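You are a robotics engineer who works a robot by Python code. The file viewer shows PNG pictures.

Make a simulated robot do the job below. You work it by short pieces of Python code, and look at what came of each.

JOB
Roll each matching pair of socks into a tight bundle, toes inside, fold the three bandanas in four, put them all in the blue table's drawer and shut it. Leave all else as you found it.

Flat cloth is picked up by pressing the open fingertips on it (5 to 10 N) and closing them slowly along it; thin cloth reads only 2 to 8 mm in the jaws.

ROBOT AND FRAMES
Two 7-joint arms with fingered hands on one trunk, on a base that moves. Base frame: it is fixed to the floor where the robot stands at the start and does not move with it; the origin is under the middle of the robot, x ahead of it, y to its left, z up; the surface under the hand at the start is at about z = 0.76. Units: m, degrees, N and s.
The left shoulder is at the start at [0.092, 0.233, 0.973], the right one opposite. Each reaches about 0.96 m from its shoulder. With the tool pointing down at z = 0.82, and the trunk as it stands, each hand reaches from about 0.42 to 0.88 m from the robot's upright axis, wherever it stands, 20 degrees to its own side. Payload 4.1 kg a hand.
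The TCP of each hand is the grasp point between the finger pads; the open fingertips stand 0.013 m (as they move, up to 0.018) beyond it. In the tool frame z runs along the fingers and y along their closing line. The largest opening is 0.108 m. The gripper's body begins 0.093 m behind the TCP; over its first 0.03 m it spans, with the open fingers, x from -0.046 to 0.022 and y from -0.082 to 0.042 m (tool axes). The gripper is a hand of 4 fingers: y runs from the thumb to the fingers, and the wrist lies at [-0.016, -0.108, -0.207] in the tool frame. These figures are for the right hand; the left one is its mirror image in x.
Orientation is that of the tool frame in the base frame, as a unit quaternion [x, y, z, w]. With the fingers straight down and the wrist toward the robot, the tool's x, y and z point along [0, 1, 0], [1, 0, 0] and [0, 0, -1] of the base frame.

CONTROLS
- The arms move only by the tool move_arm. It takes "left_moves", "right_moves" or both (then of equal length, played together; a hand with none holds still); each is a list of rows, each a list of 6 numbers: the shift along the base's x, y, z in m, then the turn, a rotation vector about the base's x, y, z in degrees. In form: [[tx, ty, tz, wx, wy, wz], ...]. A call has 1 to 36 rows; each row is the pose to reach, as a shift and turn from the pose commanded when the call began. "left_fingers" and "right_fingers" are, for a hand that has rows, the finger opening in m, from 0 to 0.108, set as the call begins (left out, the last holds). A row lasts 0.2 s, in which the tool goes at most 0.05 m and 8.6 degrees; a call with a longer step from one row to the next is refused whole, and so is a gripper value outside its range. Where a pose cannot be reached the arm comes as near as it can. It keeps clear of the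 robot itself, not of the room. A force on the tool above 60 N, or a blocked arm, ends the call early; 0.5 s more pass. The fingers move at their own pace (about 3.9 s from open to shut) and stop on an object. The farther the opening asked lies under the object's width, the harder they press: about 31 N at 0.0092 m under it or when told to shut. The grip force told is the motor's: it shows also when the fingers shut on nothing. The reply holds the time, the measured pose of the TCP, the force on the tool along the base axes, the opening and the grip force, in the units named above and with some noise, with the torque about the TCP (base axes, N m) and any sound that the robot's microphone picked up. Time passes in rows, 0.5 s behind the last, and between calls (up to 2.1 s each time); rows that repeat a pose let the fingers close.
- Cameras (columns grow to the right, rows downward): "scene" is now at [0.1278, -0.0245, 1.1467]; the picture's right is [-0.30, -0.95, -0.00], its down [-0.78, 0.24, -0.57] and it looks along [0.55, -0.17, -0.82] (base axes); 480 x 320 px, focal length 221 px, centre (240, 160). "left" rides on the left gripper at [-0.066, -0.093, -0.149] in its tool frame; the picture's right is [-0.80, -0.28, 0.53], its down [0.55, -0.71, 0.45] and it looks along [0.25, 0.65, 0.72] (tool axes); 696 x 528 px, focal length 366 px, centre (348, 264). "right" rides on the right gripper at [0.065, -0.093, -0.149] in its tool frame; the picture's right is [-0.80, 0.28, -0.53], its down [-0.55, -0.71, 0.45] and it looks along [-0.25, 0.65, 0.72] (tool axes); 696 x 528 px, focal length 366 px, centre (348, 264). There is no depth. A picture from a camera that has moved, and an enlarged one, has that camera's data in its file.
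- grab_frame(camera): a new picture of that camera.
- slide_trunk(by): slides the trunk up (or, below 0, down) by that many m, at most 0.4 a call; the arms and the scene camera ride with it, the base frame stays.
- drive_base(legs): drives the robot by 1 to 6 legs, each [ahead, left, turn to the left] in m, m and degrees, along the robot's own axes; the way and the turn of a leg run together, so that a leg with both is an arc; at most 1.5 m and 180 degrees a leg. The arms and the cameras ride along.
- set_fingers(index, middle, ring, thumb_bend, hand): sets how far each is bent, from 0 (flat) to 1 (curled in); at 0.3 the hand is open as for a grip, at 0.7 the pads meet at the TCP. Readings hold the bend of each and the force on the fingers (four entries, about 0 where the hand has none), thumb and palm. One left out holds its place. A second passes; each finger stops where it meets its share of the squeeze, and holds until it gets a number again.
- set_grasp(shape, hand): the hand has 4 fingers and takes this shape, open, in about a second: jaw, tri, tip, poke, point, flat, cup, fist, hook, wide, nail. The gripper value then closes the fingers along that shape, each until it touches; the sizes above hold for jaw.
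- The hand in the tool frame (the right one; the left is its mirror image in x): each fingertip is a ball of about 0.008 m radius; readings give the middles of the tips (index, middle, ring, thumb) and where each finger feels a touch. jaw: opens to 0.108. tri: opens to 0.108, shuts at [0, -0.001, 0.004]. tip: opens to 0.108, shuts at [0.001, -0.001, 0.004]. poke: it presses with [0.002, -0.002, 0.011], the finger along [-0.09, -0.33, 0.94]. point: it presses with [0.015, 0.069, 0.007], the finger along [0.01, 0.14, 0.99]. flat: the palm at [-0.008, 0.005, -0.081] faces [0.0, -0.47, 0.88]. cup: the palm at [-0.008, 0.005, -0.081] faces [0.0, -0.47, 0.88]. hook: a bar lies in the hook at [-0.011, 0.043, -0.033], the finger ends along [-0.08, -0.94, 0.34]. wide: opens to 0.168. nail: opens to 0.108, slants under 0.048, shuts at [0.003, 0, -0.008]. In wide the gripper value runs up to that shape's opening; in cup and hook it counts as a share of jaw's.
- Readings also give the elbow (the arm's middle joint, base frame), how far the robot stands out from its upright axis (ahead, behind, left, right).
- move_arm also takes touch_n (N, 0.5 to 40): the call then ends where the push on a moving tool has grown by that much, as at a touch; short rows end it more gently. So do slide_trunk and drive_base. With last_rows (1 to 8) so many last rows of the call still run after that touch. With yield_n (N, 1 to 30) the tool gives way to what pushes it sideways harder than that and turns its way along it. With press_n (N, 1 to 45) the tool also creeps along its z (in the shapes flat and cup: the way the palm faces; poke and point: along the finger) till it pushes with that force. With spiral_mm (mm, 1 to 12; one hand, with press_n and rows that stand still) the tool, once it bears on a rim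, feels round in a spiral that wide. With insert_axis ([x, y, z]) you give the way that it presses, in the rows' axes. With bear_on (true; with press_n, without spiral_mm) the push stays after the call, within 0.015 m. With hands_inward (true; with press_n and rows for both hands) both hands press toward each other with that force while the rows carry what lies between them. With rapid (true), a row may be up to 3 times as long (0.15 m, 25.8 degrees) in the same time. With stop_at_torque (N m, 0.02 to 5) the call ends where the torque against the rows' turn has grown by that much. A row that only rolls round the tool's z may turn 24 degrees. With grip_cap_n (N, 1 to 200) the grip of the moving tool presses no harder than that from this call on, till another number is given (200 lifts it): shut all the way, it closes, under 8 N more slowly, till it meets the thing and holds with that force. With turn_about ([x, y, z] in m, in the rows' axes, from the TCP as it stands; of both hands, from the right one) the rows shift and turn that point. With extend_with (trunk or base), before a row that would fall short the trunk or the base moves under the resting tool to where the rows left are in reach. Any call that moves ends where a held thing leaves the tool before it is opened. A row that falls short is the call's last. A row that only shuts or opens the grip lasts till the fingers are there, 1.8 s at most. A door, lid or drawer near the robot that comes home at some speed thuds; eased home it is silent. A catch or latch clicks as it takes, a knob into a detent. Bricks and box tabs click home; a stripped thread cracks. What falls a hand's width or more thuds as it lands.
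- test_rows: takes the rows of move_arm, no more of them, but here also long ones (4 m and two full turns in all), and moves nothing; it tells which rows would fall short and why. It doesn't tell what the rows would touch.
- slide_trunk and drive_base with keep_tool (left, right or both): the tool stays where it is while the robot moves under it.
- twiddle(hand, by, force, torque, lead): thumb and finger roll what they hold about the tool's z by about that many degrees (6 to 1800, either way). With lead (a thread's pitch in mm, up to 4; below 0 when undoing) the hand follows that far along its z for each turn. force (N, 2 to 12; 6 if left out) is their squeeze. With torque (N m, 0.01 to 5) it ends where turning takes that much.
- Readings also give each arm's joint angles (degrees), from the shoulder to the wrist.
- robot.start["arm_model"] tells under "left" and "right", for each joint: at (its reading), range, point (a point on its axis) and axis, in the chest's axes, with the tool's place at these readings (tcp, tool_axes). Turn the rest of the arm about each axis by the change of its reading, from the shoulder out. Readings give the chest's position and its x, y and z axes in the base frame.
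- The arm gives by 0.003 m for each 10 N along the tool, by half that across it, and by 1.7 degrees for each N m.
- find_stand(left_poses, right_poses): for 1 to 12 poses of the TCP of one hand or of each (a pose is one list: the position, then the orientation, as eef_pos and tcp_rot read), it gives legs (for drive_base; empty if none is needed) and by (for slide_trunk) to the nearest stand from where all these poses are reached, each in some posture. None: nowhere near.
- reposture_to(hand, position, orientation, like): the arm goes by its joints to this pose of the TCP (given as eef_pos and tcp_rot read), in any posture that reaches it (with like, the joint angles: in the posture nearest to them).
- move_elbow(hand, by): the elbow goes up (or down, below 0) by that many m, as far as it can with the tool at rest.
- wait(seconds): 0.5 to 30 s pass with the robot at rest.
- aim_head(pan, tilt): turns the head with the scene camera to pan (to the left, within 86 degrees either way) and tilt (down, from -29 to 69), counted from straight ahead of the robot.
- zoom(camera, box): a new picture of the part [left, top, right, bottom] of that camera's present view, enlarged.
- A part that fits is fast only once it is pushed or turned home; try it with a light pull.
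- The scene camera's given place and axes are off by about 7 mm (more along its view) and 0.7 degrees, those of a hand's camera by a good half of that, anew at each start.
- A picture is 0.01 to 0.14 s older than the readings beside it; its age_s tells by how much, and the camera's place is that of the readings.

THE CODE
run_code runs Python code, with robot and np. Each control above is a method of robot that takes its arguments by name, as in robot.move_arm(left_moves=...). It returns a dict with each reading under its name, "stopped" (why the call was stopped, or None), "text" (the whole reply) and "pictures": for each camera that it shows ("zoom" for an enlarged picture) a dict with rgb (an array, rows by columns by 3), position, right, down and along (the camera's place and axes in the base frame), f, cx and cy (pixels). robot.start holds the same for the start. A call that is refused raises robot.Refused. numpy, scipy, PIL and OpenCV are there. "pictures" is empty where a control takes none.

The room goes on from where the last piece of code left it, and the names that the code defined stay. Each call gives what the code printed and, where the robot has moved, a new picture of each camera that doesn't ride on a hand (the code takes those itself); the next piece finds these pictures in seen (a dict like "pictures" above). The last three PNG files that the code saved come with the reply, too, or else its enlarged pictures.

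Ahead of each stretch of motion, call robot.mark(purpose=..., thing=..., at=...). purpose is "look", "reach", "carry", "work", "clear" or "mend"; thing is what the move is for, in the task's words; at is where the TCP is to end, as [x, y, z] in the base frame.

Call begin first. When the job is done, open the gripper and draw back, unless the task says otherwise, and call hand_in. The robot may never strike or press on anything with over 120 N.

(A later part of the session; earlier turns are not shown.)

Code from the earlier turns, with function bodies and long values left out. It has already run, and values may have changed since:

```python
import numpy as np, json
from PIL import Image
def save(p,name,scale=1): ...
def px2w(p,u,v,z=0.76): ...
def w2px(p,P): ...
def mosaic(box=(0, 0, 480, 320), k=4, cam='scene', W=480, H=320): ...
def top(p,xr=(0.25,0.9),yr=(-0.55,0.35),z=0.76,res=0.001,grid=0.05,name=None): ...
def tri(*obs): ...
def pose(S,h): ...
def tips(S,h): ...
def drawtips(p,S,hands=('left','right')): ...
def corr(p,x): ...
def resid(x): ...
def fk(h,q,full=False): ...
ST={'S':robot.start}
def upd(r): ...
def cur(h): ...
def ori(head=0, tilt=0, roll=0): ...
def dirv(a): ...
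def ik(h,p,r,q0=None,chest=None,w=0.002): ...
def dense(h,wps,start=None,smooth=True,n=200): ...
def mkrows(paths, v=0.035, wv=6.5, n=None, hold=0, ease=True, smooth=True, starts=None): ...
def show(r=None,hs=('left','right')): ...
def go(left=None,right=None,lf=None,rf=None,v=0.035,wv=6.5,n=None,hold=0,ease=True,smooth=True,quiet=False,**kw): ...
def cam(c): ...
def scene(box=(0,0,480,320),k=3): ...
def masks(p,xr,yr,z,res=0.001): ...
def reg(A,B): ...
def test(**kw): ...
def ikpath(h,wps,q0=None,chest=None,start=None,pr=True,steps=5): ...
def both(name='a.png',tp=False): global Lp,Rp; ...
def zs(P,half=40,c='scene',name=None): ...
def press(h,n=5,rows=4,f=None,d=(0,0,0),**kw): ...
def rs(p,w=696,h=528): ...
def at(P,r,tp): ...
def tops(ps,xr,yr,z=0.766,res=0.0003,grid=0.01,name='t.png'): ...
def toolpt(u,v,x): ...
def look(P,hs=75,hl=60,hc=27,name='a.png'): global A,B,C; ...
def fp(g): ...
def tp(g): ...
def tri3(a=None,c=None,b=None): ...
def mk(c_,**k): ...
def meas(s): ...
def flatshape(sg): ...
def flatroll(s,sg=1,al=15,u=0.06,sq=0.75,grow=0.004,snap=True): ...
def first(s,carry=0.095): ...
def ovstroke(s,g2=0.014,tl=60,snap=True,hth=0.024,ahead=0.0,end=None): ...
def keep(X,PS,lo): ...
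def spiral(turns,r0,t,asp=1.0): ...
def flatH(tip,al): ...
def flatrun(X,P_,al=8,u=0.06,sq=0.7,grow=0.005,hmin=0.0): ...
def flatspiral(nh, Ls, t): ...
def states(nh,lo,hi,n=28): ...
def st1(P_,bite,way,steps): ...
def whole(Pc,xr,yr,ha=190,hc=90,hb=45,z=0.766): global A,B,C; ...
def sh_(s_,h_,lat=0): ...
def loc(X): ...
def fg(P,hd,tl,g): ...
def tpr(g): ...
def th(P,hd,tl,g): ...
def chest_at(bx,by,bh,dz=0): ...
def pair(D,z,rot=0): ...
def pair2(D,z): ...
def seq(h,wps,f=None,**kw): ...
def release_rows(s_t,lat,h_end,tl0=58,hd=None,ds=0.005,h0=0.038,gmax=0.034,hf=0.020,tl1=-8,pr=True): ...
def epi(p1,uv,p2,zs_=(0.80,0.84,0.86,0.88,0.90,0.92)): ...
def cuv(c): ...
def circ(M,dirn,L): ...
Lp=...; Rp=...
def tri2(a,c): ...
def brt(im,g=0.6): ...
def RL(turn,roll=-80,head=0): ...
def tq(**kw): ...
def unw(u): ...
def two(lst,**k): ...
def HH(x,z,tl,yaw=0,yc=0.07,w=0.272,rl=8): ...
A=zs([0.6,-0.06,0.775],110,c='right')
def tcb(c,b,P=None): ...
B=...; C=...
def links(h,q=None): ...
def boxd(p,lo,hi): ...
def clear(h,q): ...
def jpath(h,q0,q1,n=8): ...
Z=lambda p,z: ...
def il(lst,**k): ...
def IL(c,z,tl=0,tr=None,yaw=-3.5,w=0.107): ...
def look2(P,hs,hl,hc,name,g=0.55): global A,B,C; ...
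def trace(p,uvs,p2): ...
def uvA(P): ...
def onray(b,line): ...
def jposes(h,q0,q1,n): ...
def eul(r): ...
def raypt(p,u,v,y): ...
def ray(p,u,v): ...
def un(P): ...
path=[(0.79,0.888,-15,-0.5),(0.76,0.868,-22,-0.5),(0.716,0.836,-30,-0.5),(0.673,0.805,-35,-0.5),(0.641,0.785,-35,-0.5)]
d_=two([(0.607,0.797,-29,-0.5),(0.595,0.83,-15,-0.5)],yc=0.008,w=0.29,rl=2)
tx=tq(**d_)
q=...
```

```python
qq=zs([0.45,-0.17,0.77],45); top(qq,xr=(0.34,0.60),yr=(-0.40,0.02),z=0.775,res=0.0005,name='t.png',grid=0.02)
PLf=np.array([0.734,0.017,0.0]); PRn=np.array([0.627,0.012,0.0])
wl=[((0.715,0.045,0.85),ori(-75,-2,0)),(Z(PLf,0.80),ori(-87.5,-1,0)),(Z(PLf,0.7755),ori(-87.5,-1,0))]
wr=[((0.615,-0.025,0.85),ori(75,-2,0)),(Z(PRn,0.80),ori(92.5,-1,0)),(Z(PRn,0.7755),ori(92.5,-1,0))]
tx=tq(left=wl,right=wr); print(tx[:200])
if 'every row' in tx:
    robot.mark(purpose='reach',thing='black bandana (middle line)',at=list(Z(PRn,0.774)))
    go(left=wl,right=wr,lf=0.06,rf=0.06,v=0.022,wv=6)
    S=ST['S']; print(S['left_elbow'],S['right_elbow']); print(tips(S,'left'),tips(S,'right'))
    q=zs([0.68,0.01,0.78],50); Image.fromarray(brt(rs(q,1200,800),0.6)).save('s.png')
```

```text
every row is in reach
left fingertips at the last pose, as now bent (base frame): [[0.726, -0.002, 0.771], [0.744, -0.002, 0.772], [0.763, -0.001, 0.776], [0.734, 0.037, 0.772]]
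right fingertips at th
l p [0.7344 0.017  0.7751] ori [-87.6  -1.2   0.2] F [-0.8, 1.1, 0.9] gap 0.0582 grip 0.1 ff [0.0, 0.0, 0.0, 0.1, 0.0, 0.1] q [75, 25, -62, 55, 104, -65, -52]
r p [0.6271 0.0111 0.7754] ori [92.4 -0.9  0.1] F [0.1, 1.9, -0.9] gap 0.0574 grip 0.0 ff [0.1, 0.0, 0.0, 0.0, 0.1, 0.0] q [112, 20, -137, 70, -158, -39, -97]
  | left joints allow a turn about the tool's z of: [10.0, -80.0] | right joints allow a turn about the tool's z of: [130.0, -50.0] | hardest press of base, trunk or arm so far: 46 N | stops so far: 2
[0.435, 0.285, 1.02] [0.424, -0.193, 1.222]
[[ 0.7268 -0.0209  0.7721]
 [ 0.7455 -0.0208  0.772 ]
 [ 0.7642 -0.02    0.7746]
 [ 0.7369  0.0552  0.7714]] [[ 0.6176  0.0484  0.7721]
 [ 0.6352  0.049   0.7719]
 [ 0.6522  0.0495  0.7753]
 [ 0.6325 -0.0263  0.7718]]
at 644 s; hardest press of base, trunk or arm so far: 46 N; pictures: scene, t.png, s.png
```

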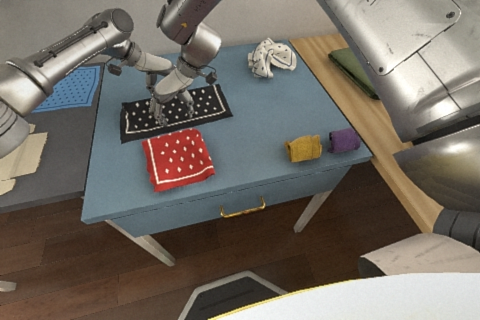

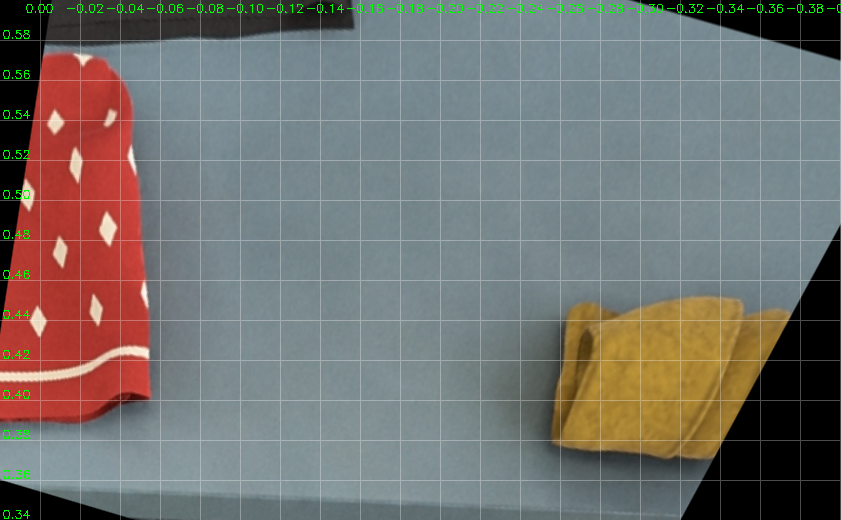

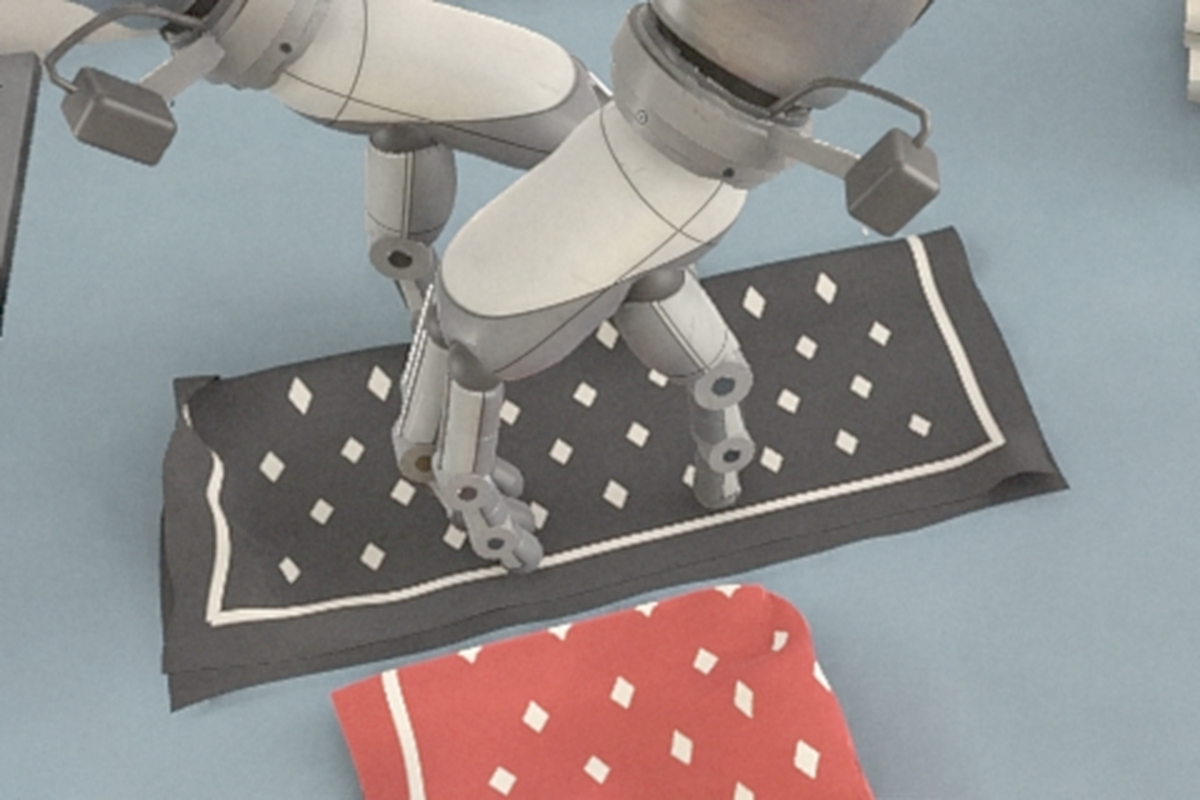

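```python
robot.mark(purpose='work',thing='black bandana (second fold)',at=list(Z(PRn,0.774)))
press('left',8,rows=3); press('right',8,rows=3)
n=12
r=upd(robot.move_arm(left_moves=[[0,0,-0.0007,0,0,0]]*n,right_moves=[[0,0,-0.0003,0,0,0]]*n,left_fingers=0.0,right_fingers=0.0,grip_cap_n=15)); show(r)
S=ST['S']; print(S['left_fingertips'],S['right_fingertips'])
q=zs([0.68,0.01,0.78],45); Image.fromarray(brt(rs(q,1200,800),0.6)).save('s.png'); both('b.png')
```

```text
l p [0.7341 0.0163 0.7726] ori [-87.6  -0.9   0.4] F [1.1, 0.8, 8.7] gap 0.0594 grip 0.1 ff [0.0, 0.0, 0.0, 0.1, 0.5, 0.1] q [75, 25, -62, 55, 104, -65, -52]
  | left joints allow a turn about the tool's z of: [10.0, -80.0] | hardest press of base, trunk or arm so far: 46 N | stops so far: 2
r p [0.6266 0.0113 0.7739] ori [92.4 -0.8 -0.2] F [0.2, 1.4, 7.8] gap 0.0601 grip 0.0 ff [0.0, 0.0, 0.1, 0.0, 0.1, 0.0] q [112, 20, -137, 70, -158, -38, -97]
  | right joints allow a turn about the tool's z of: [140.0, -50.0] | hardest press of base, trunk or arm so far: 46 N | stops so far: 2
l p [0.7332 0.0157 0.7742] ori [-87.7  -1.3   0.4] F [-2.7, 1.4, 12.6] gap 0.001 grip 15.0 ff [0.0, 0.0, 0.0, 0.0, 0.0, 0.0] q [75, 25, -61, 55, 104, -65, -53]
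r p [0.6277 0.0114 0.7744] ori [92.5 -0.8 -0.4] F [1.3, 0.7, 9.7] gap 0.0006 grip 15.1 ff [0.0, 0.0, 0.1, 0.1, 0.1, 0.1] q [112, 20, -137, 70, -158, -39, -97]
  | left joints allow a turn about the tool's z of: [10.0, -80.0] | right joints allow a turn about the tool's z of: [140.0, -50.0] | hardest press of base, trunk or arm so far: 46 N | stops so far: 2
[[-0.0095, 0.0092, 0.003], [0.0098, 0.0049, 0.0051], [0.0278, 0.0, 0.0009], [-0.0002, -0.0131, 0.0038]] [[0.009, -0.0003, 0.0027], [-0.01, -0.0003, 0.004], [-0.0266, 0.0005, 0.0015], [-0.0003, -0.0176, 0.003]]
at 652 s; hardest press of base, trunk or arm so far: 46 N; pictures: scene, s.png, b.png
```

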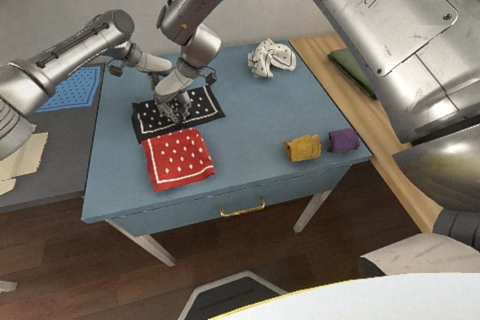

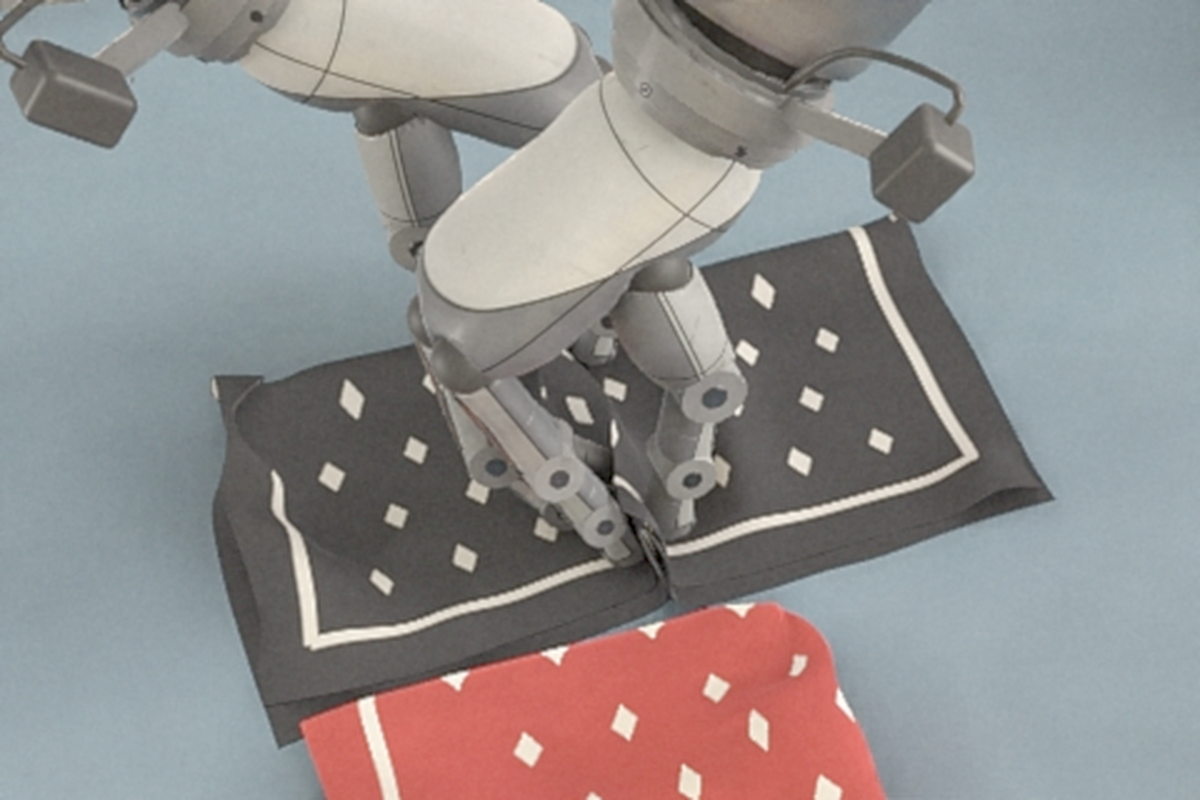

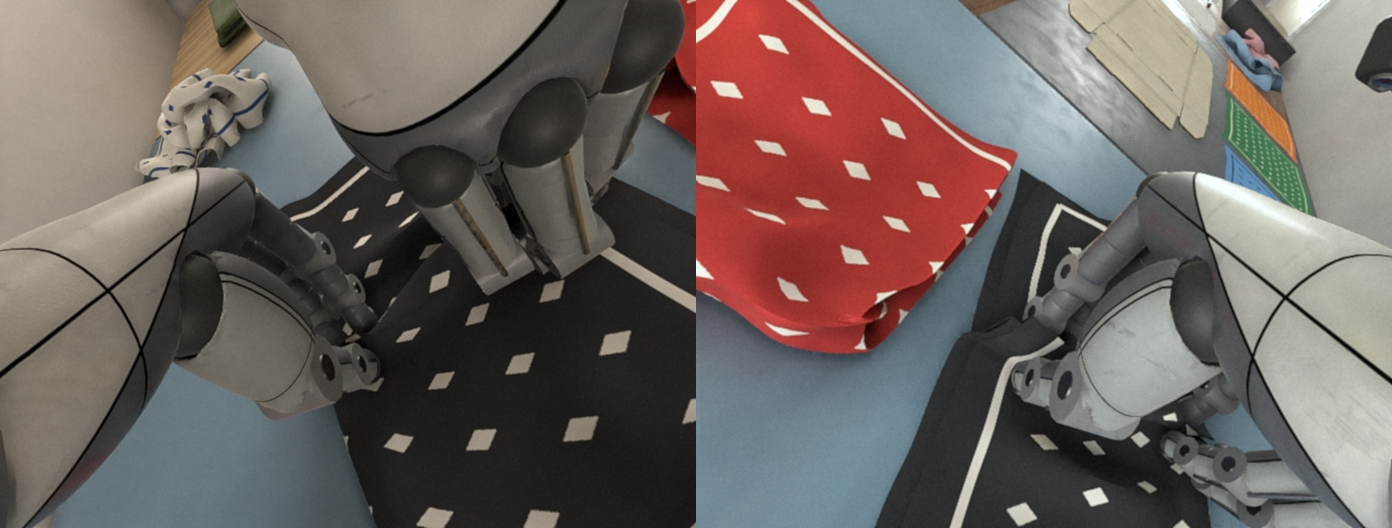

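```python
d_=il([((0.681,0.014),0.81,0,0,2.5),((0.675,0.0),0.88,0,0,2),((0.62,-0.07),0.935,0,0,0),((0.478,-0.095),0.925,0,0,-2.5)],w=0.107)
tx=tq(**d_); print(tx[:300])
if 'every row' in tx:
    robot.mark(purpose='carry',thing='black bandana (folded)',at=list(d_['right'][-1][0]))
    go(**d_,v=0.02,wv=5,hold=2)
    S=ST['S']; print(S['left_elbow'],S['right_elbow'],S['left_fingertips'][3],S['right_fingertips'][3])
    q=zs([0.48,-0.09,0.85],55); Image.fromarray(brt(rs(q,1200,800),0.6)).save('s.png'); both('b.png')
```

```text
every row is in reach
left fingertips at the last pose, as now bent (base frame): [[0.523, -0.105, 0.915], [0.542, -0.102, 0.914], [0.56, -0.097, 0.917], [0.533, -0.083, 0.914]]
right fingertips at the last pose, as now bent (base frame): [[0.414, -0.092, 0.917], [0.433, -0.093, 0.916], [0.45, -0.09
l p [ 0.5316 -0.097   0.9188] ori [-92.2  -0.6  -0.1] F [-0.8, 0.6, 0.2] gap 0.0 grip 14.9 ff [0.0, 0.0, 0.1, 0.0, 0.0, 0.0] q [84, 36, -66, 107, 95, -59, -6]
r p [ 0.4236 -0.0932  0.9199] ori [87.6 -1.3  0.3] F [2.5, 2.3, -0.5] gap 0.0 grip 15.1 ff [0.0, 0.0, 0.0, 0.0, 0.1, 0.0] q [142, 46, -144, 122, -150, -23, -103]
  | left joints allow a turn about the tool's z of: [120.0, -80.0] | right joints allow a turn about the tool's z of: [140.0, -70.0] | hardest press of base, trunk or arm so far: 46 N | stops so far: 2
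[0.432, 0.336, 1.096] [0.284, -0.315, 1.407] [-0.0013, -0.0091, 0.0027] [0.0001, -0.0153, 0.0032]
at 657 s; hardest press of base, trunk or arm so far: 46 N; pictures: scene, s.png, b.png
```

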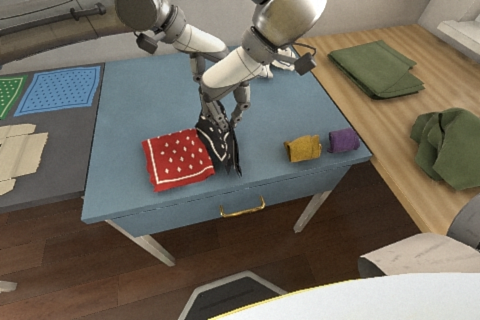

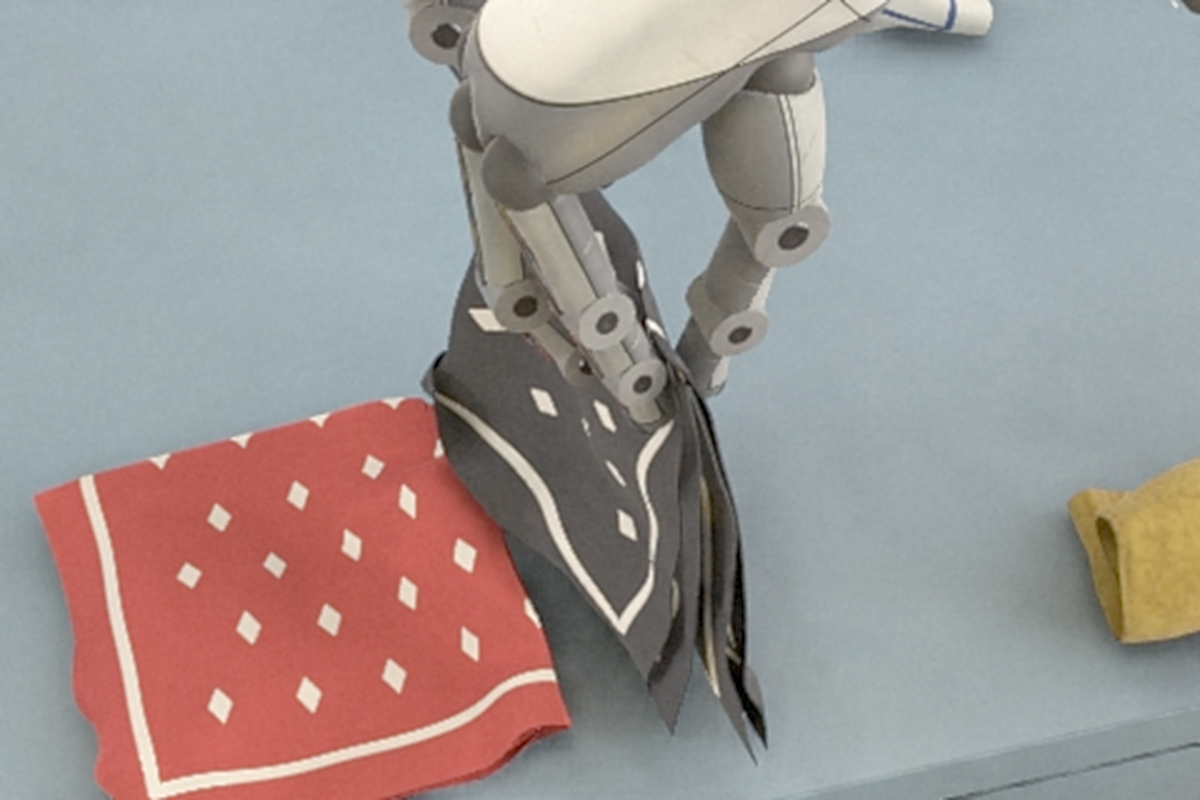

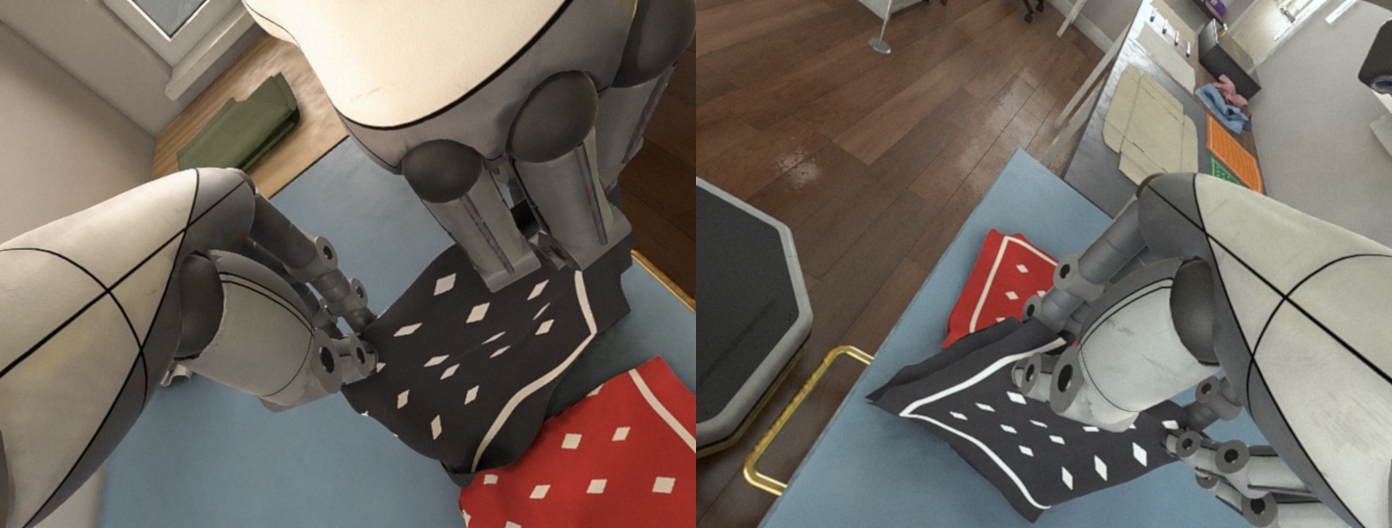

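```python
d_=il([((0.478,-0.082),0.922,-3),((0.478,-0.107),0.893,-8),((0.478,-0.15),0.856,-12),((0.478,-0.19),0.816,-14),((0.478,-0.218),0.787,-14)],w=0.109,yaw=-2.5)
tx=tq(**d_); print(tx[:300])
if 'every row' in tx:
    robot.mark(purpose='carry',thing='black bandana (folded)',at=list(d_['right'][-1][0]))
    go(**d_,v=0.018,wv=5)
    S=ST['S']; print(S['left_elbow'],S['right_elbow'],S['left_fingertips'][3],S['right_fingertips'][3])
    q=zs([0.46,-0.17,0.78],45); Image.fromarray(brt(rs(q,1200,800),0.6)).save('s.png'); both('b.png')
```

```text
every row is in reach
left fingertips at the last pose, as now bent (base frame): [[0.523, -0.225, 0.781], [0.544, -0.223, 0.78], [0.561, -0.221, 0.786], [0.532, -0.21, 0.786]]
right fingertips at the last pose, as now bent (base frame): [[0.413, -0.213, 0.783], [0.432, -0.212, 0.782], [0.45, -0.214
l p [ 0.5323 -0.2213  0.7865] ori [-92.7  12.7  -0.3] F [-3.2, 0.3, 2.0] gap 0.0 grip 15.0 ff [0.1, 0.1, 0.0, 0.0, 0.0, 0.0] q [86, 10, -78, 81, 87, -60, -6]
r p [ 0.424  -0.2164  0.7867] ori [ 87.3 -15.1   0.2] F [2.1, 2.4, 2.7] gap 0.0 grip 15.5 ff [0.1, 0.1, 0.0, 0.0, 0.0, 0.0] q [111, 69, -141, 116, -159, -30, -127]
  | left joints allow a turn about the tool's z of: [40.0, -80.0] | right joints allow a turn about the tool's z of: [150.0, -30.0] | hardest press of base, trunk or arm so far: 46 N | stops so far: 2
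[0.437, 0.164, 1.051] [0.306, -0.485, 1.253] [-0.0013, -0.0091, 0.0027] [0.0001, -0.0153, 0.0032]
at 661 s; hardest press of base, trunk or arm so far: 46 N; pictures: scene, s.png, b.png
```

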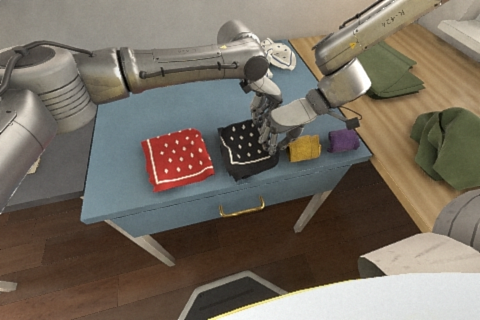

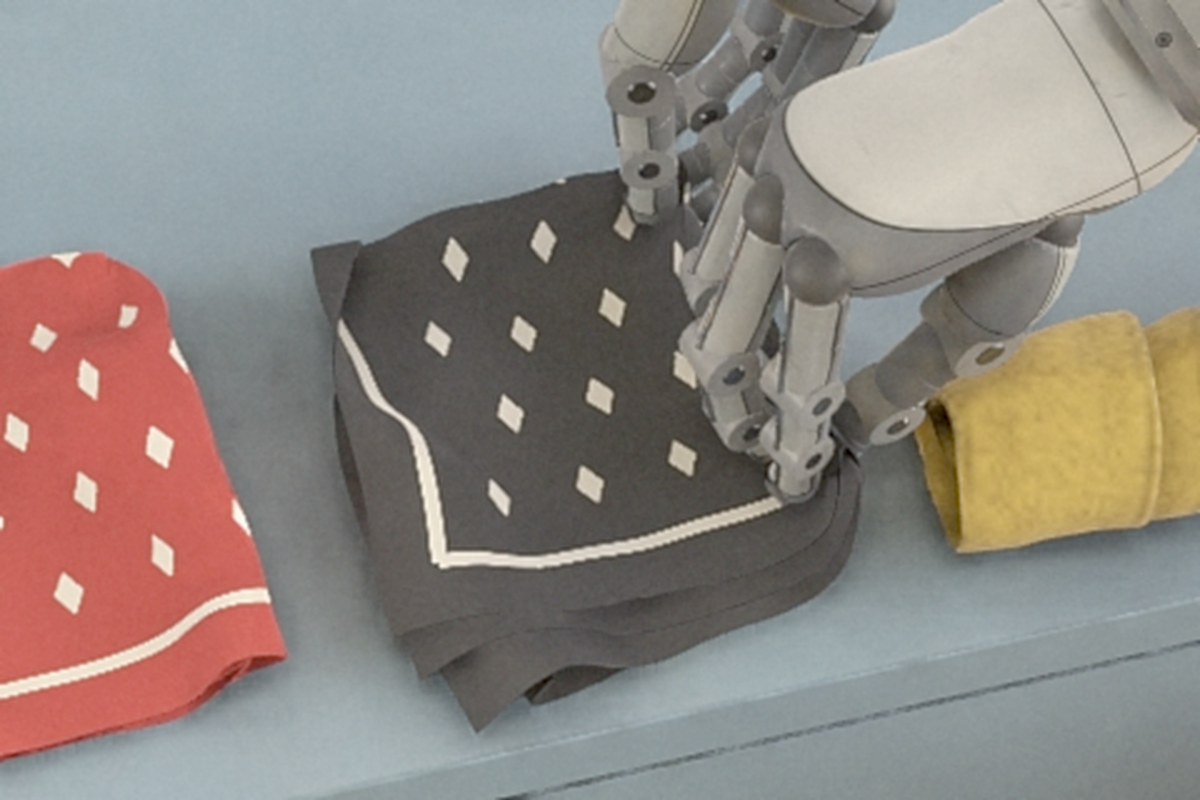

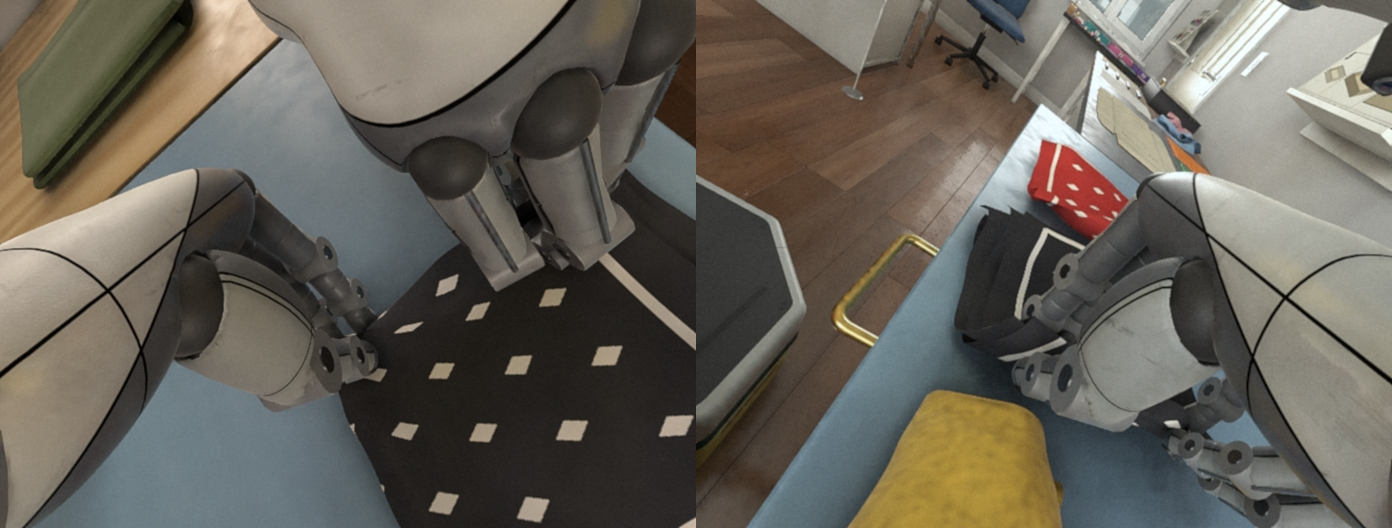

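```python
robot.mark(purpose='clear',thing='black bandana (folded)',at=[0.43,-0.23,0.85])
d_=il([((0.478,-0.219),0.789,-14)],w=0.109,yaw=-2.5)
go(**d_,lf=0.022,rf=0.022,n=2,hold=3,quiet=True)
d_=il([((0.478,-0.232),0.812,-12),((0.48,-0.24),0.85,-6)],w=0.112,yaw=-2.5)
d_['left']+=[((0.64,-0.17,0.90),ori(-45,-5,0))]
d_['right']+=[((0.58,-0.40,0.89),ori(10,-8,0))]
tx=tq(**d_); print(tx[:200])
if 'every row' in tx:
    go(**d_,v=0.025,wv=7)
    S=ST['S']; print(S['left_elbow'],S['right_elbow'])
    q=zs([0.47,-0.16,0.78],35); Image.fromarray(brt(rs(q,960,640),0.6)).save('s.png'); both('b.png')
    look2([0.81,-0.39,0.78],110,110,28,'a.png',g=1.0)
```

```text
right hand would fall short: row 2, 3 (row 2: joint 3, 5 at its end (1 is at the shoulder); short by 0.028 m and 4.0 degrees; another posture of the arm reaches the last pose; with extend_with the rob
at 663 s; hardest press of base, trunk or arm so far: 46 N; pictures: scene
```

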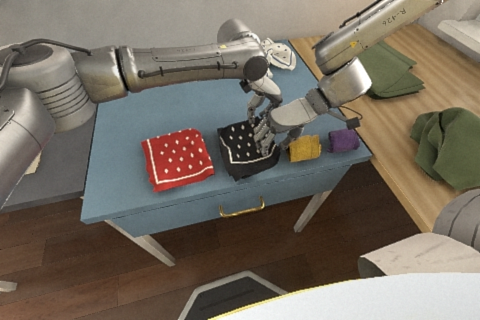

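```python
wl=[((0.534,-0.236,0.812),ori(-92,11,0)),((0.55,-0.235,0.855),ori(-85,5,0)),((0.64,-0.17,0.90),ori(-45,-5,0))]
opts=[]
for o2,o3 in [((80,-18,0),(10,-8,0)),((75,-18,0),(25,-12,0)),((80,-15,8),(10,-8,5)),((70,-15,10),(0,-8,0))]:
    wr=[((0.424,-0.228,0.812),ori(86,-16,0)),((0.43,-0.245,0.855),ori(*o2)),((0.58,-0.40,0.89),ori(*o3))]
    tx=tq(left=wl,right=wr); print(o2,o3,tx[:130].replace('\n',' '))
    if 'every row' in tx: opts.append(wr)
if opts:
    go(left=wl,right=opts[0],v=0.025,wv=7)
    S=ST['S']; print(S['left_elbow'],S['right_elbow'])
    q=zs([0.47,-0.16,0.78],35); Image.fromarray(brt(rs(q,960,640),0.6)).save('s.png'); both('b.png')
    look2([0.81,-0.39,0.78],110,110,28,'a.png',g=1.0)
```

```text
(80, -18, 0) (10, -8, 0) right hand would fall short: row 3 (row 3: joint 3, 5 at its end (1 is at the shoulder); short by 0.205 m and 66.0 degrees; anothe
(75, -18, 0) (25, -12, 0) right hand would fall short: row 3 (row 3: joint 3, 5 at its end (1 is at the shoulder); short by 0.195 m and 45.0 degrees; anothe
(80, -15, 8) (10, -8, 5) right hand would fall short: row 2, 3 (row 2: joint 3, 5 at its end (1 is at the shoulder); short by 0.009 m and 2.0 degrees; anot
(70, -15, 10) (0, -8, 0) right hand would fall short: row 3 (row 3: joint 3, 5 at its end (1 is at the shoulder); short by 0.219 m and 73.0 degrees; anothe
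at 663 s; hardest press of base, trunk or arm so far: 46 N; pictures: scene
```

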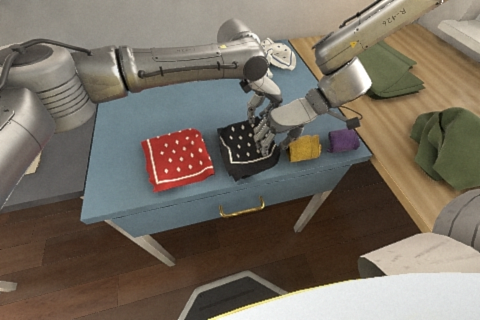

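```python
q0=ST['S']['right_joint angles']; Pe=np.array([0.58,-0.40,0.89])
q1,e,ea=ik('right',Pe,ori(0,-8,0),[120,70,-135,105,-125,35,-95]); print(np.round(q1),e,ea)
jp=jposes('right',q0,q1,5)
for p,r in jp: print(np.round(p,3),eul(r))
opts=[]
for pts_ in ([(0.424,-0.228,0.812),(0.43,-0.24,0.85),(0.47,-0.27,0.89),(0.52,-0.33,0.90),Pe],[(0.424,-0.228,0.812),(0.43,-0.23,0.85),(0.46,-0.23,0.89),(0.51,-0.30,0.90),Pe]):
  for oo in ([(84,-15,0),(72,-14,0),(48,-12,0),(22,-10,0),(0,-8,0)],[(84,-16,0),(70,-20,0),(45,-18,5),(20,-12,5),(0,-8,0)],[tuple(eul(r)) for p,r in jp]):
    wr=[(p,ori(*o)) for p,o in zip(pts_,oo)]
    tx=tq(right=wr); print(tx[:130].replace('\n',' '))
    if 'every row' in tx: opts.append(wr)
```

```text
[ 126.   84. -145.  107. -113.   23. -117.] 8.093045156118242e-06 0.0023958307720659913
[ 0.481 -0.237  0.811] [ 70. -13.  -3.]
[ 0.529 -0.271  0.832] [ 52. -13.  -5.]
[ 0.563 -0.314  0.854] [ 35. -12.  -5.]
[ 0.58  -0.359  0.875] [ 17. -11.  -3.]
[ 0.581 -0.401  0.893] [-0. -8. -0.]
right hand would fall short: row 3, 4, 5 (row 3: joint 3, 5 at its end (1 is at the shoulder); short by 0.065 m and 24.0 degrees; 
right hand would fall short: row 3, 4, 5 (row 3: joint 3, 5 at its end (1 is at the shoulder); short by 0.019 m and 7.0 degrees; a
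every row is in reach right fingertips at the last pose, as now bent (base frame): [[0.6, -0.391, 0.888], [0.6, -0.41, 0.889], [0.
right hand would fall short: row 3, 4, 5 (row 3: joint 3, 5 at its end (1 is at the shoulder); short by 0.028 m and 13.0 degrees; 
right hand would fall short: row 4, 5 (row 4: joint 3 at its end (1 is at the shoulder); short by 0.068 m and 20.0 degrees; anothe
every row is in reach right fingertips at the last pose, as now bent (base frame): [[0.6, -0.391, 0.888], [0.6, -0.41, 0.889], [0.
at 663 s; hardest press of base, trunk or arm so far: 46 N; pictures: scene
```

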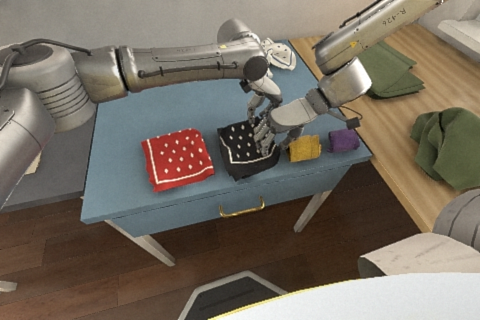

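```python
wr=opts[0]
wl=[((0.538,-0.234,0.815),ori(-92,11,0)),((0.58,-0.22,0.86),ori(-82,5,0)),((0.615,-0.195,0.885),ori(-68,0,0)),((0.63,-0.175,0.90),ori(-55,-3,0)),((0.64,-0.17,0.90),ori(-45,-5,0))]
tx=tq(left=wl,right=wr); print(tx[:130])
if 'every row' in tx:
    robot.mark(purpose='reach',thing='white bandana',at=list(Pe))
    go(left=wl,right=wr,v=0.025,wv=7)
    S=ST['S']; print(S['left_elbow'],S['right_elbow'])
    q=zs([0.47,-0.16,0.78],35); Image.fromarray(brt(rs(q,960,640),0.6)).save('s.png'); both('b.png')
    look2([0.81,-0.39,0.78],110,110,28,'a.png',g=1.0)
```

```text
every row is in reach
left fingertips at the last pose, as now bent (base frame): [[0.648, -0.189, 0.898], [0.661, -0.177, 0.898],
l p [ 0.6406 -0.17    0.8999] ori [-45.   -5.    0.2] F [-0.6, 0.7, 0.2] gap 0.0235 grip 0.0 ff [0.0, 0.1, 0.0, 0.0, 0.0, 0.0] q [86, 24, -75, 94, 57, -57, 51]
r p [ 0.5809 -0.4005  0.8896] ori [ 0.3 -7.9 -0.2] F [-0.6, 2.5, 1.5] gap 0.0231 grip 0.1 ff [0.0, 0.0, 0.1, 0.0, 0.0, 0.1] q [110, 92, -122, 108, -111, 32, -127]
  | left joints allow a turn about the tool's z of: [90.0, -110.0] | right joints allow a turn about the tool's z of: [330.0, 0.0] | hardest press of base, trunk or arm so far: 46 N | stops so far: 2
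[0.445, 0.256, 1.081] [0.188, -0.568, 1.236]
at 667 s; hardest press of base, trunk or arm so far: 46 N; pictures: scene, s.png, b.png, a.png
```

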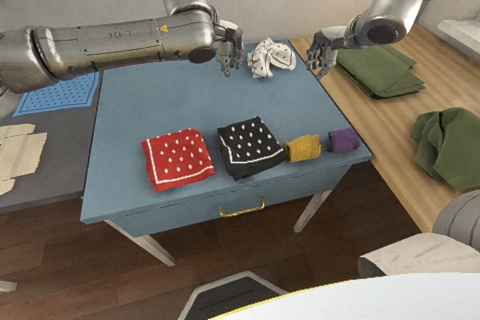

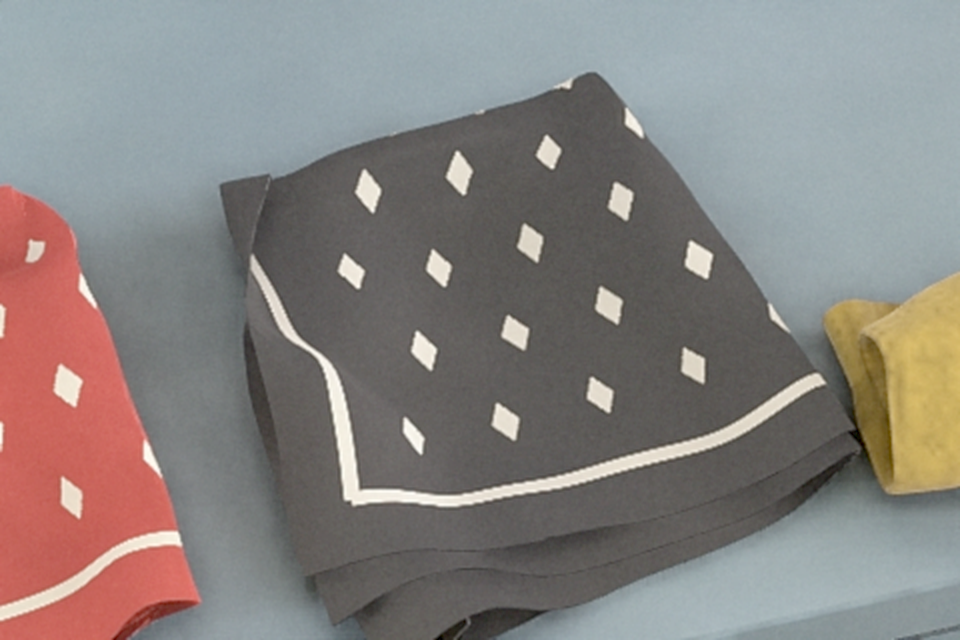

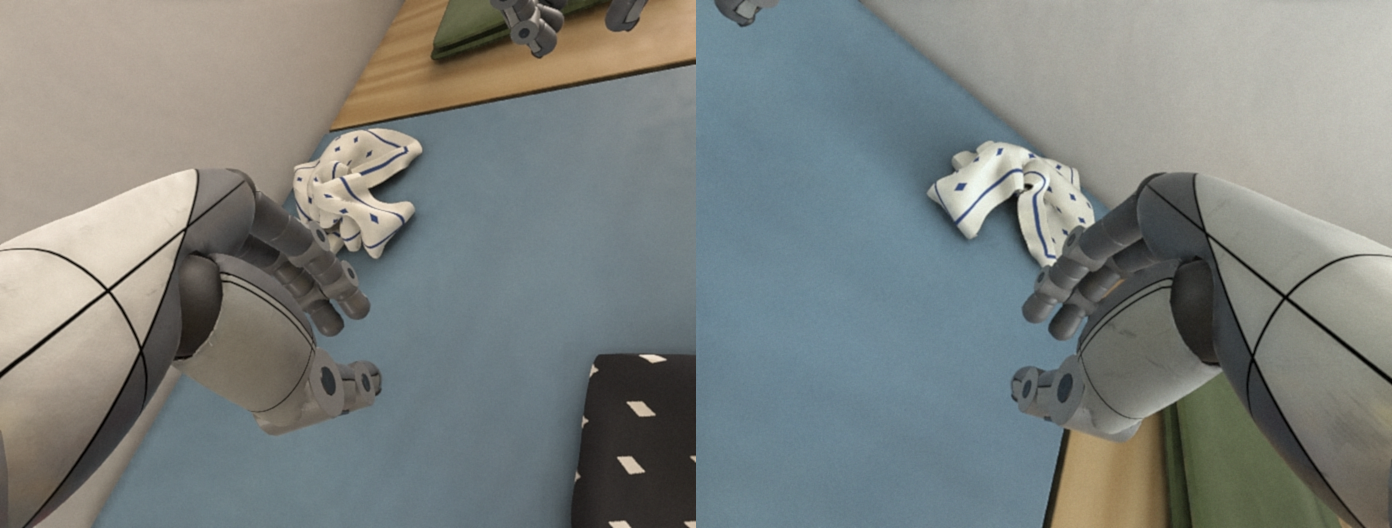

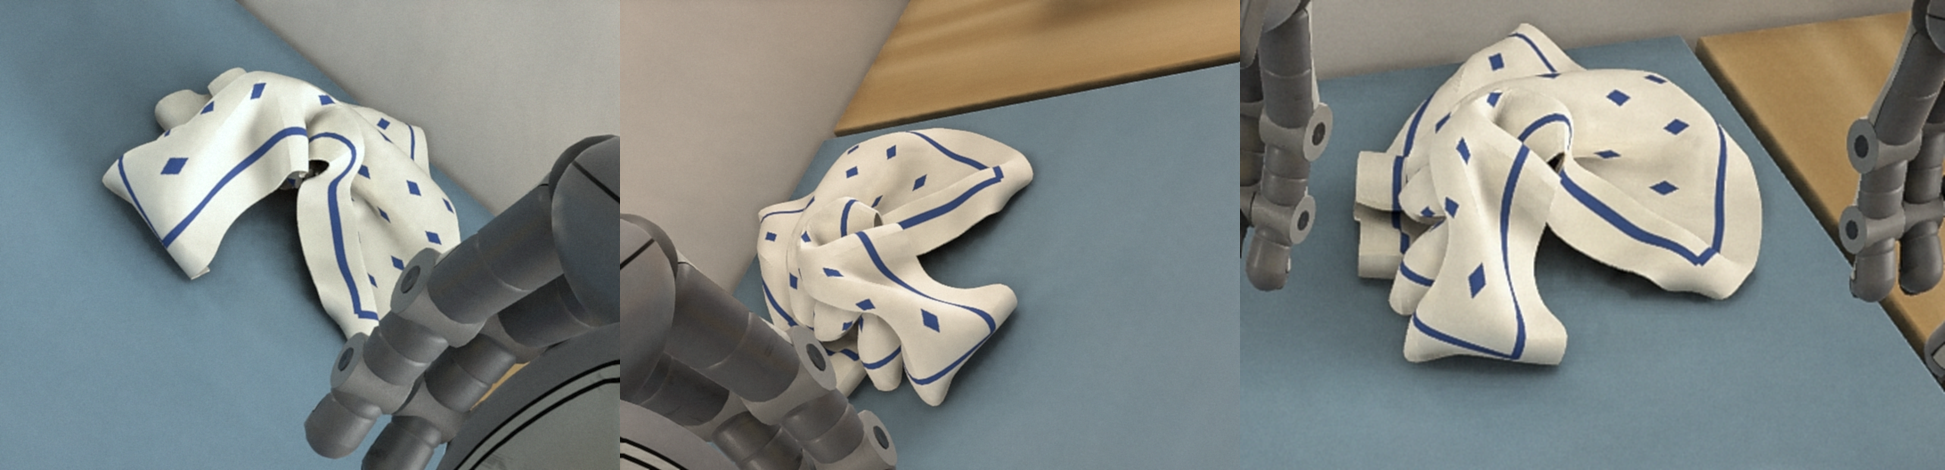

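```python
look2([0.775,-0.44,0.775],45,35,13,'b.png',g=1.0); A1,C1,B1=A,C,B
look2([0.755,-0.335,0.775],45,40,13,'a.png',g=1.0)
```

```text
at 667 s; hardest press of base, trunk or arm so far: 46 N; pictures: b.png, a.png
```

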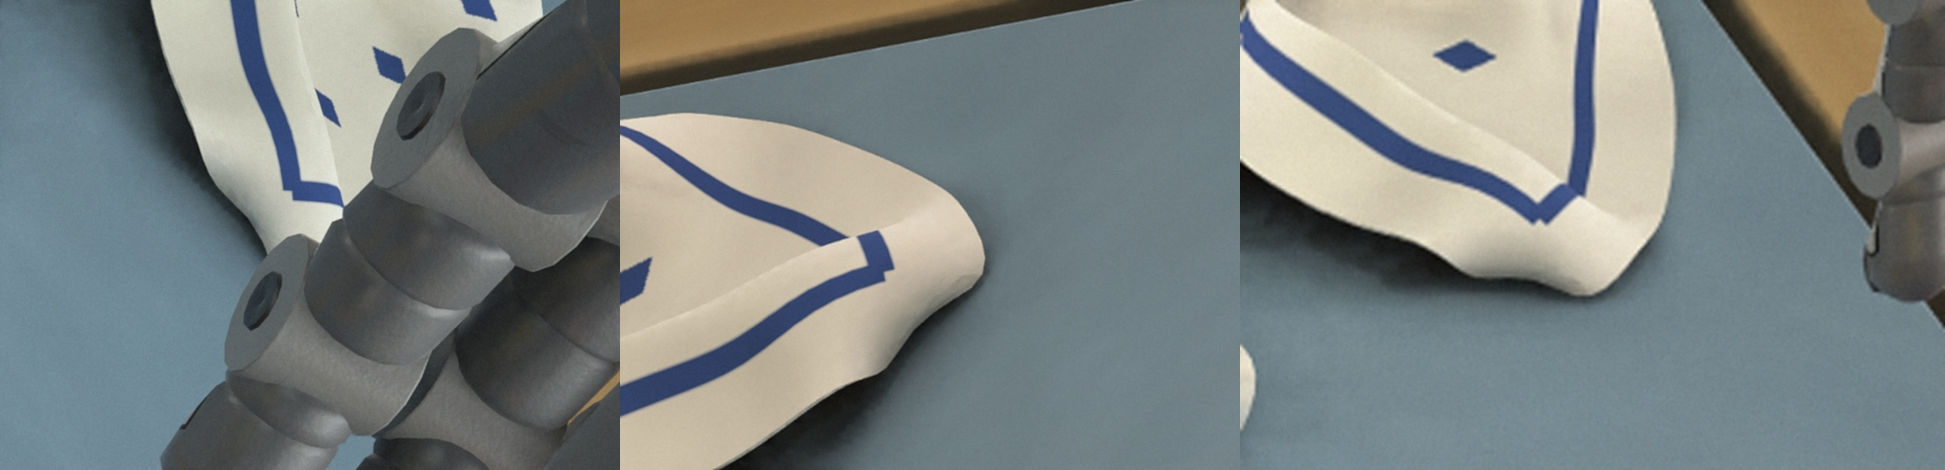

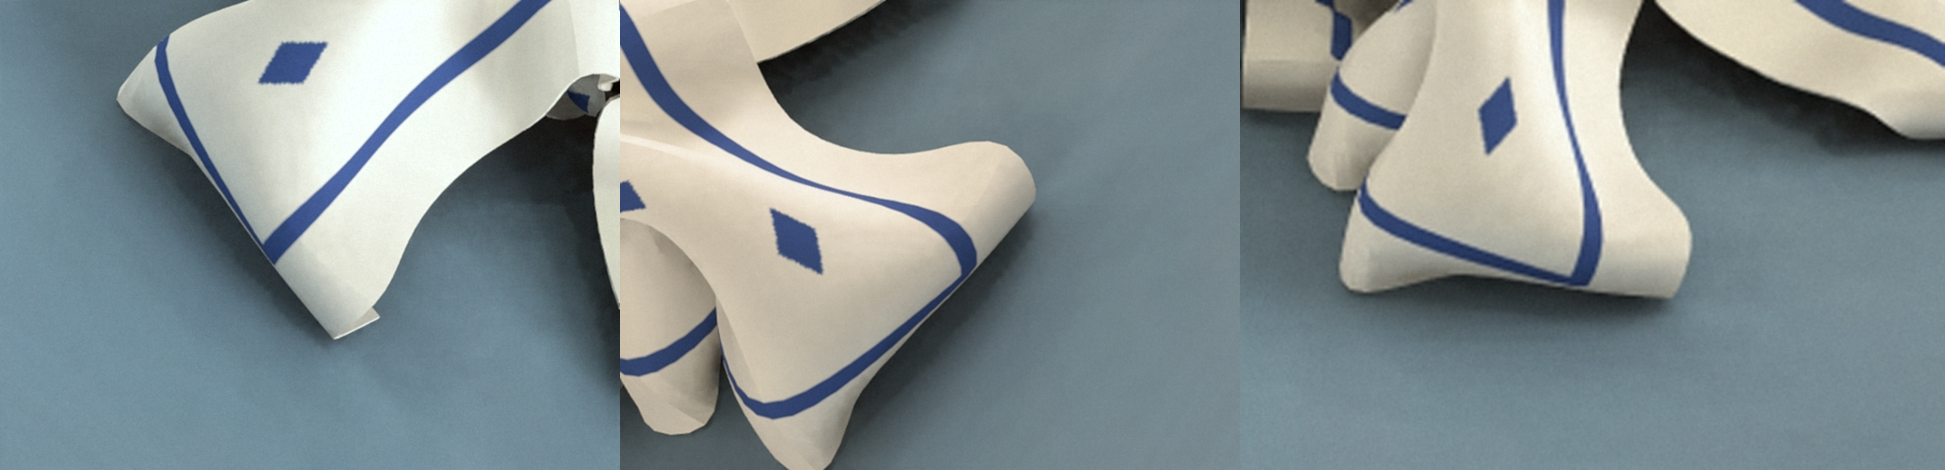

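```python
print('LEFT corner')
for k,v in {'bc':dict(a=(276,263),c=(968,275),b=(1580,284)),'diam':dict(a=(293,62),c=(796,241),b=(1498,116)),'nose':dict(a=(336,338),c=(1034,200),b=(1675,296)),'tip':dict(a=(379,318),b=(1675,280)),'b left':dict(a=(163,45),c=(770,410),b=(1364,200)),'lnose':dict(a=(120,100),c=(815,470),b=(1355,290)),'edge':dict(a=(420,215),c=(900,153),b=(1630,160))}.items(): print(k,tri3(**v))
A2,C2,B2=A,C,B; A,C,B=A1,C1,B1
print('RIGHT corner')
for k,v in {'bc':dict(a=(288,195),c=(888,275),b=(1541,222)),'ridge':dict(c=(870,234),b=(1566,190),a=(335,195)),'nose':dict(c=(984,262),b=(1590,294)),'kink':dict(a=(215,180),c=(880,372),b=(1468,275)),'b2':dict(c=(790,215),b=(1583,120)),'b3':dict(c=(745,340),b=(1420,155),a=(262,90)),'redge':dict(c=(880,160),b=(1675,140))}.items(): print(k,tri3(**v))
```

```text
LEFT corner
bc (array([ 0.7512, -0.3323,  0.7666]), [0.0007, 0.0009, 0.0005])
diam (array([ 0.76  , -0.3144,  0.8021]), [0.0009, 0.0008, 0.0005])
nose (array([ 0.744 , -0.3499,  0.7656]), [0.0007, 0.0006, 0.0002])
tip (array([ 0.7601, -0.3561,  0.7597]), [0.0023, 0.0023])
b left (array([ 0.7692, -0.2918,  0.7811]), [0.0005, 0.001, 0.0012])
lnose (array([ 0.7693, -0.2903,  0.7623]), [0.0008, 0.0004, 0.0009])
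edge (array([ 0.7667, -0.3489,  0.7824]), [0.0027, 0.0025, 0.0021])
RIGHT corner
bc (array([ 0.7812, -0.4316,  0.7752]), [0.0005, 0.0007, 0.0006])
ridge (array([ 0.7886, -0.4411,  0.7767]), [0.001, 0.0009, 0.0012])
nose (array([ 0.7652, -0.4367,  0.7688]), [0.0007, 0.0007])
kink (array([ 0.7832, -0.4181,  0.7647]), [0.0009, 0.0007, 0.0008])
b2 (array([ 0.8151, -0.4559,  0.773 ]), [0.0014, 0.0014])
b3 (array([ 0.8055, -0.4162,  0.7777]), [0.0016, 0.0012, 0.0027])
redge (array([ 0.8024, -0.4712,  0.7714]), [0.0031, 0.0031])
at 667 s; hardest press of base, trunk or arm so far: 46 N; pictures: none, as the robot has not moved
```

```python
Gw=np.array([0.787,-0.434,0.0]); Rw=ori(-55,-1,0)
wr=[((0.72,-0.425,0.865),ori(-40,-4,0)),(Z(Gw,0.815),Rw),(Z(Gw,0.777),Rw)]
wl=[((0.65,-0.10,0.92),ori(-40,-5,-10)),((0.655,-0.05,0.94),ori(-30,-5,-25)),((0.66,-0.02,0.95),ori(-25,-5,-35))]
tx=tq(left=wl,right=wr); print(tx[:200])
if 'every row' in tx:
    robot.mark(purpose='reach',thing='white bandana (corner)',at=list(Z(Gw,0.773)))
    go(left=wl,right=wr,rf=0.036,lf=0.027,v=0.025,wv=7)
    S=ST['S']; print(S['left_elbow'],S['right_elbow'],tips(S,'right'))
    look2([0.785,-0.435,0.775],90,35,15,'a.png',g=1.0)
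```

```text
every row is in reach
left fingertips at the last pose, as now bent (base frame): [[0.673, -0.036, 0.953], [0.68, -0.023, 0.943], [0.688, -0.008, 0.936], [0.641, -0.013, 0.946]]
right fingertips at th
l p [ 0.6598 -0.0197  0.9503] ori [-24.7  -4.6 -34.9] F [0.5, 0.5, 0.8] gap 0.0272 grip 0.1 ff [0.0, 0.0, 0.1, 0.1, 0.0, 0.0] q [71, 47, -59, 104, 74, -46, 58]
r p [ 0.787  -0.4331  0.7774] ori [-54.8  -0.9  -0.1] F [-0.1, 1.4, 0.3] gap 0.0349 grip 0.0 ff [0.1, 0.0, 0.0, 0.0, 0.0, 0.1] q [89, 48, -115, 44, -94, 55, -101]
  | left joints allow a turn about the tool's z of: [110.0, -150.0] | right joints allow a turn about the tool's z of: [30.0, -50.0] | hardest press of base, trunk or arm so far: 46 N | stops so far: 2
[0.394, 0.421, 1.047] [0.407, -0.4, 1.125] [[ 0.8086 -0.4485  0.7728]
 [ 0.7938 -0.4602  0.7738]
 [ 0.7788 -0.4717  0.7774]
 [ 0.7696 -0.413   0.7741]]
at 671 s; hardest press of base, trunk or arm so far: 46 N; pictures: scene, a.png
```

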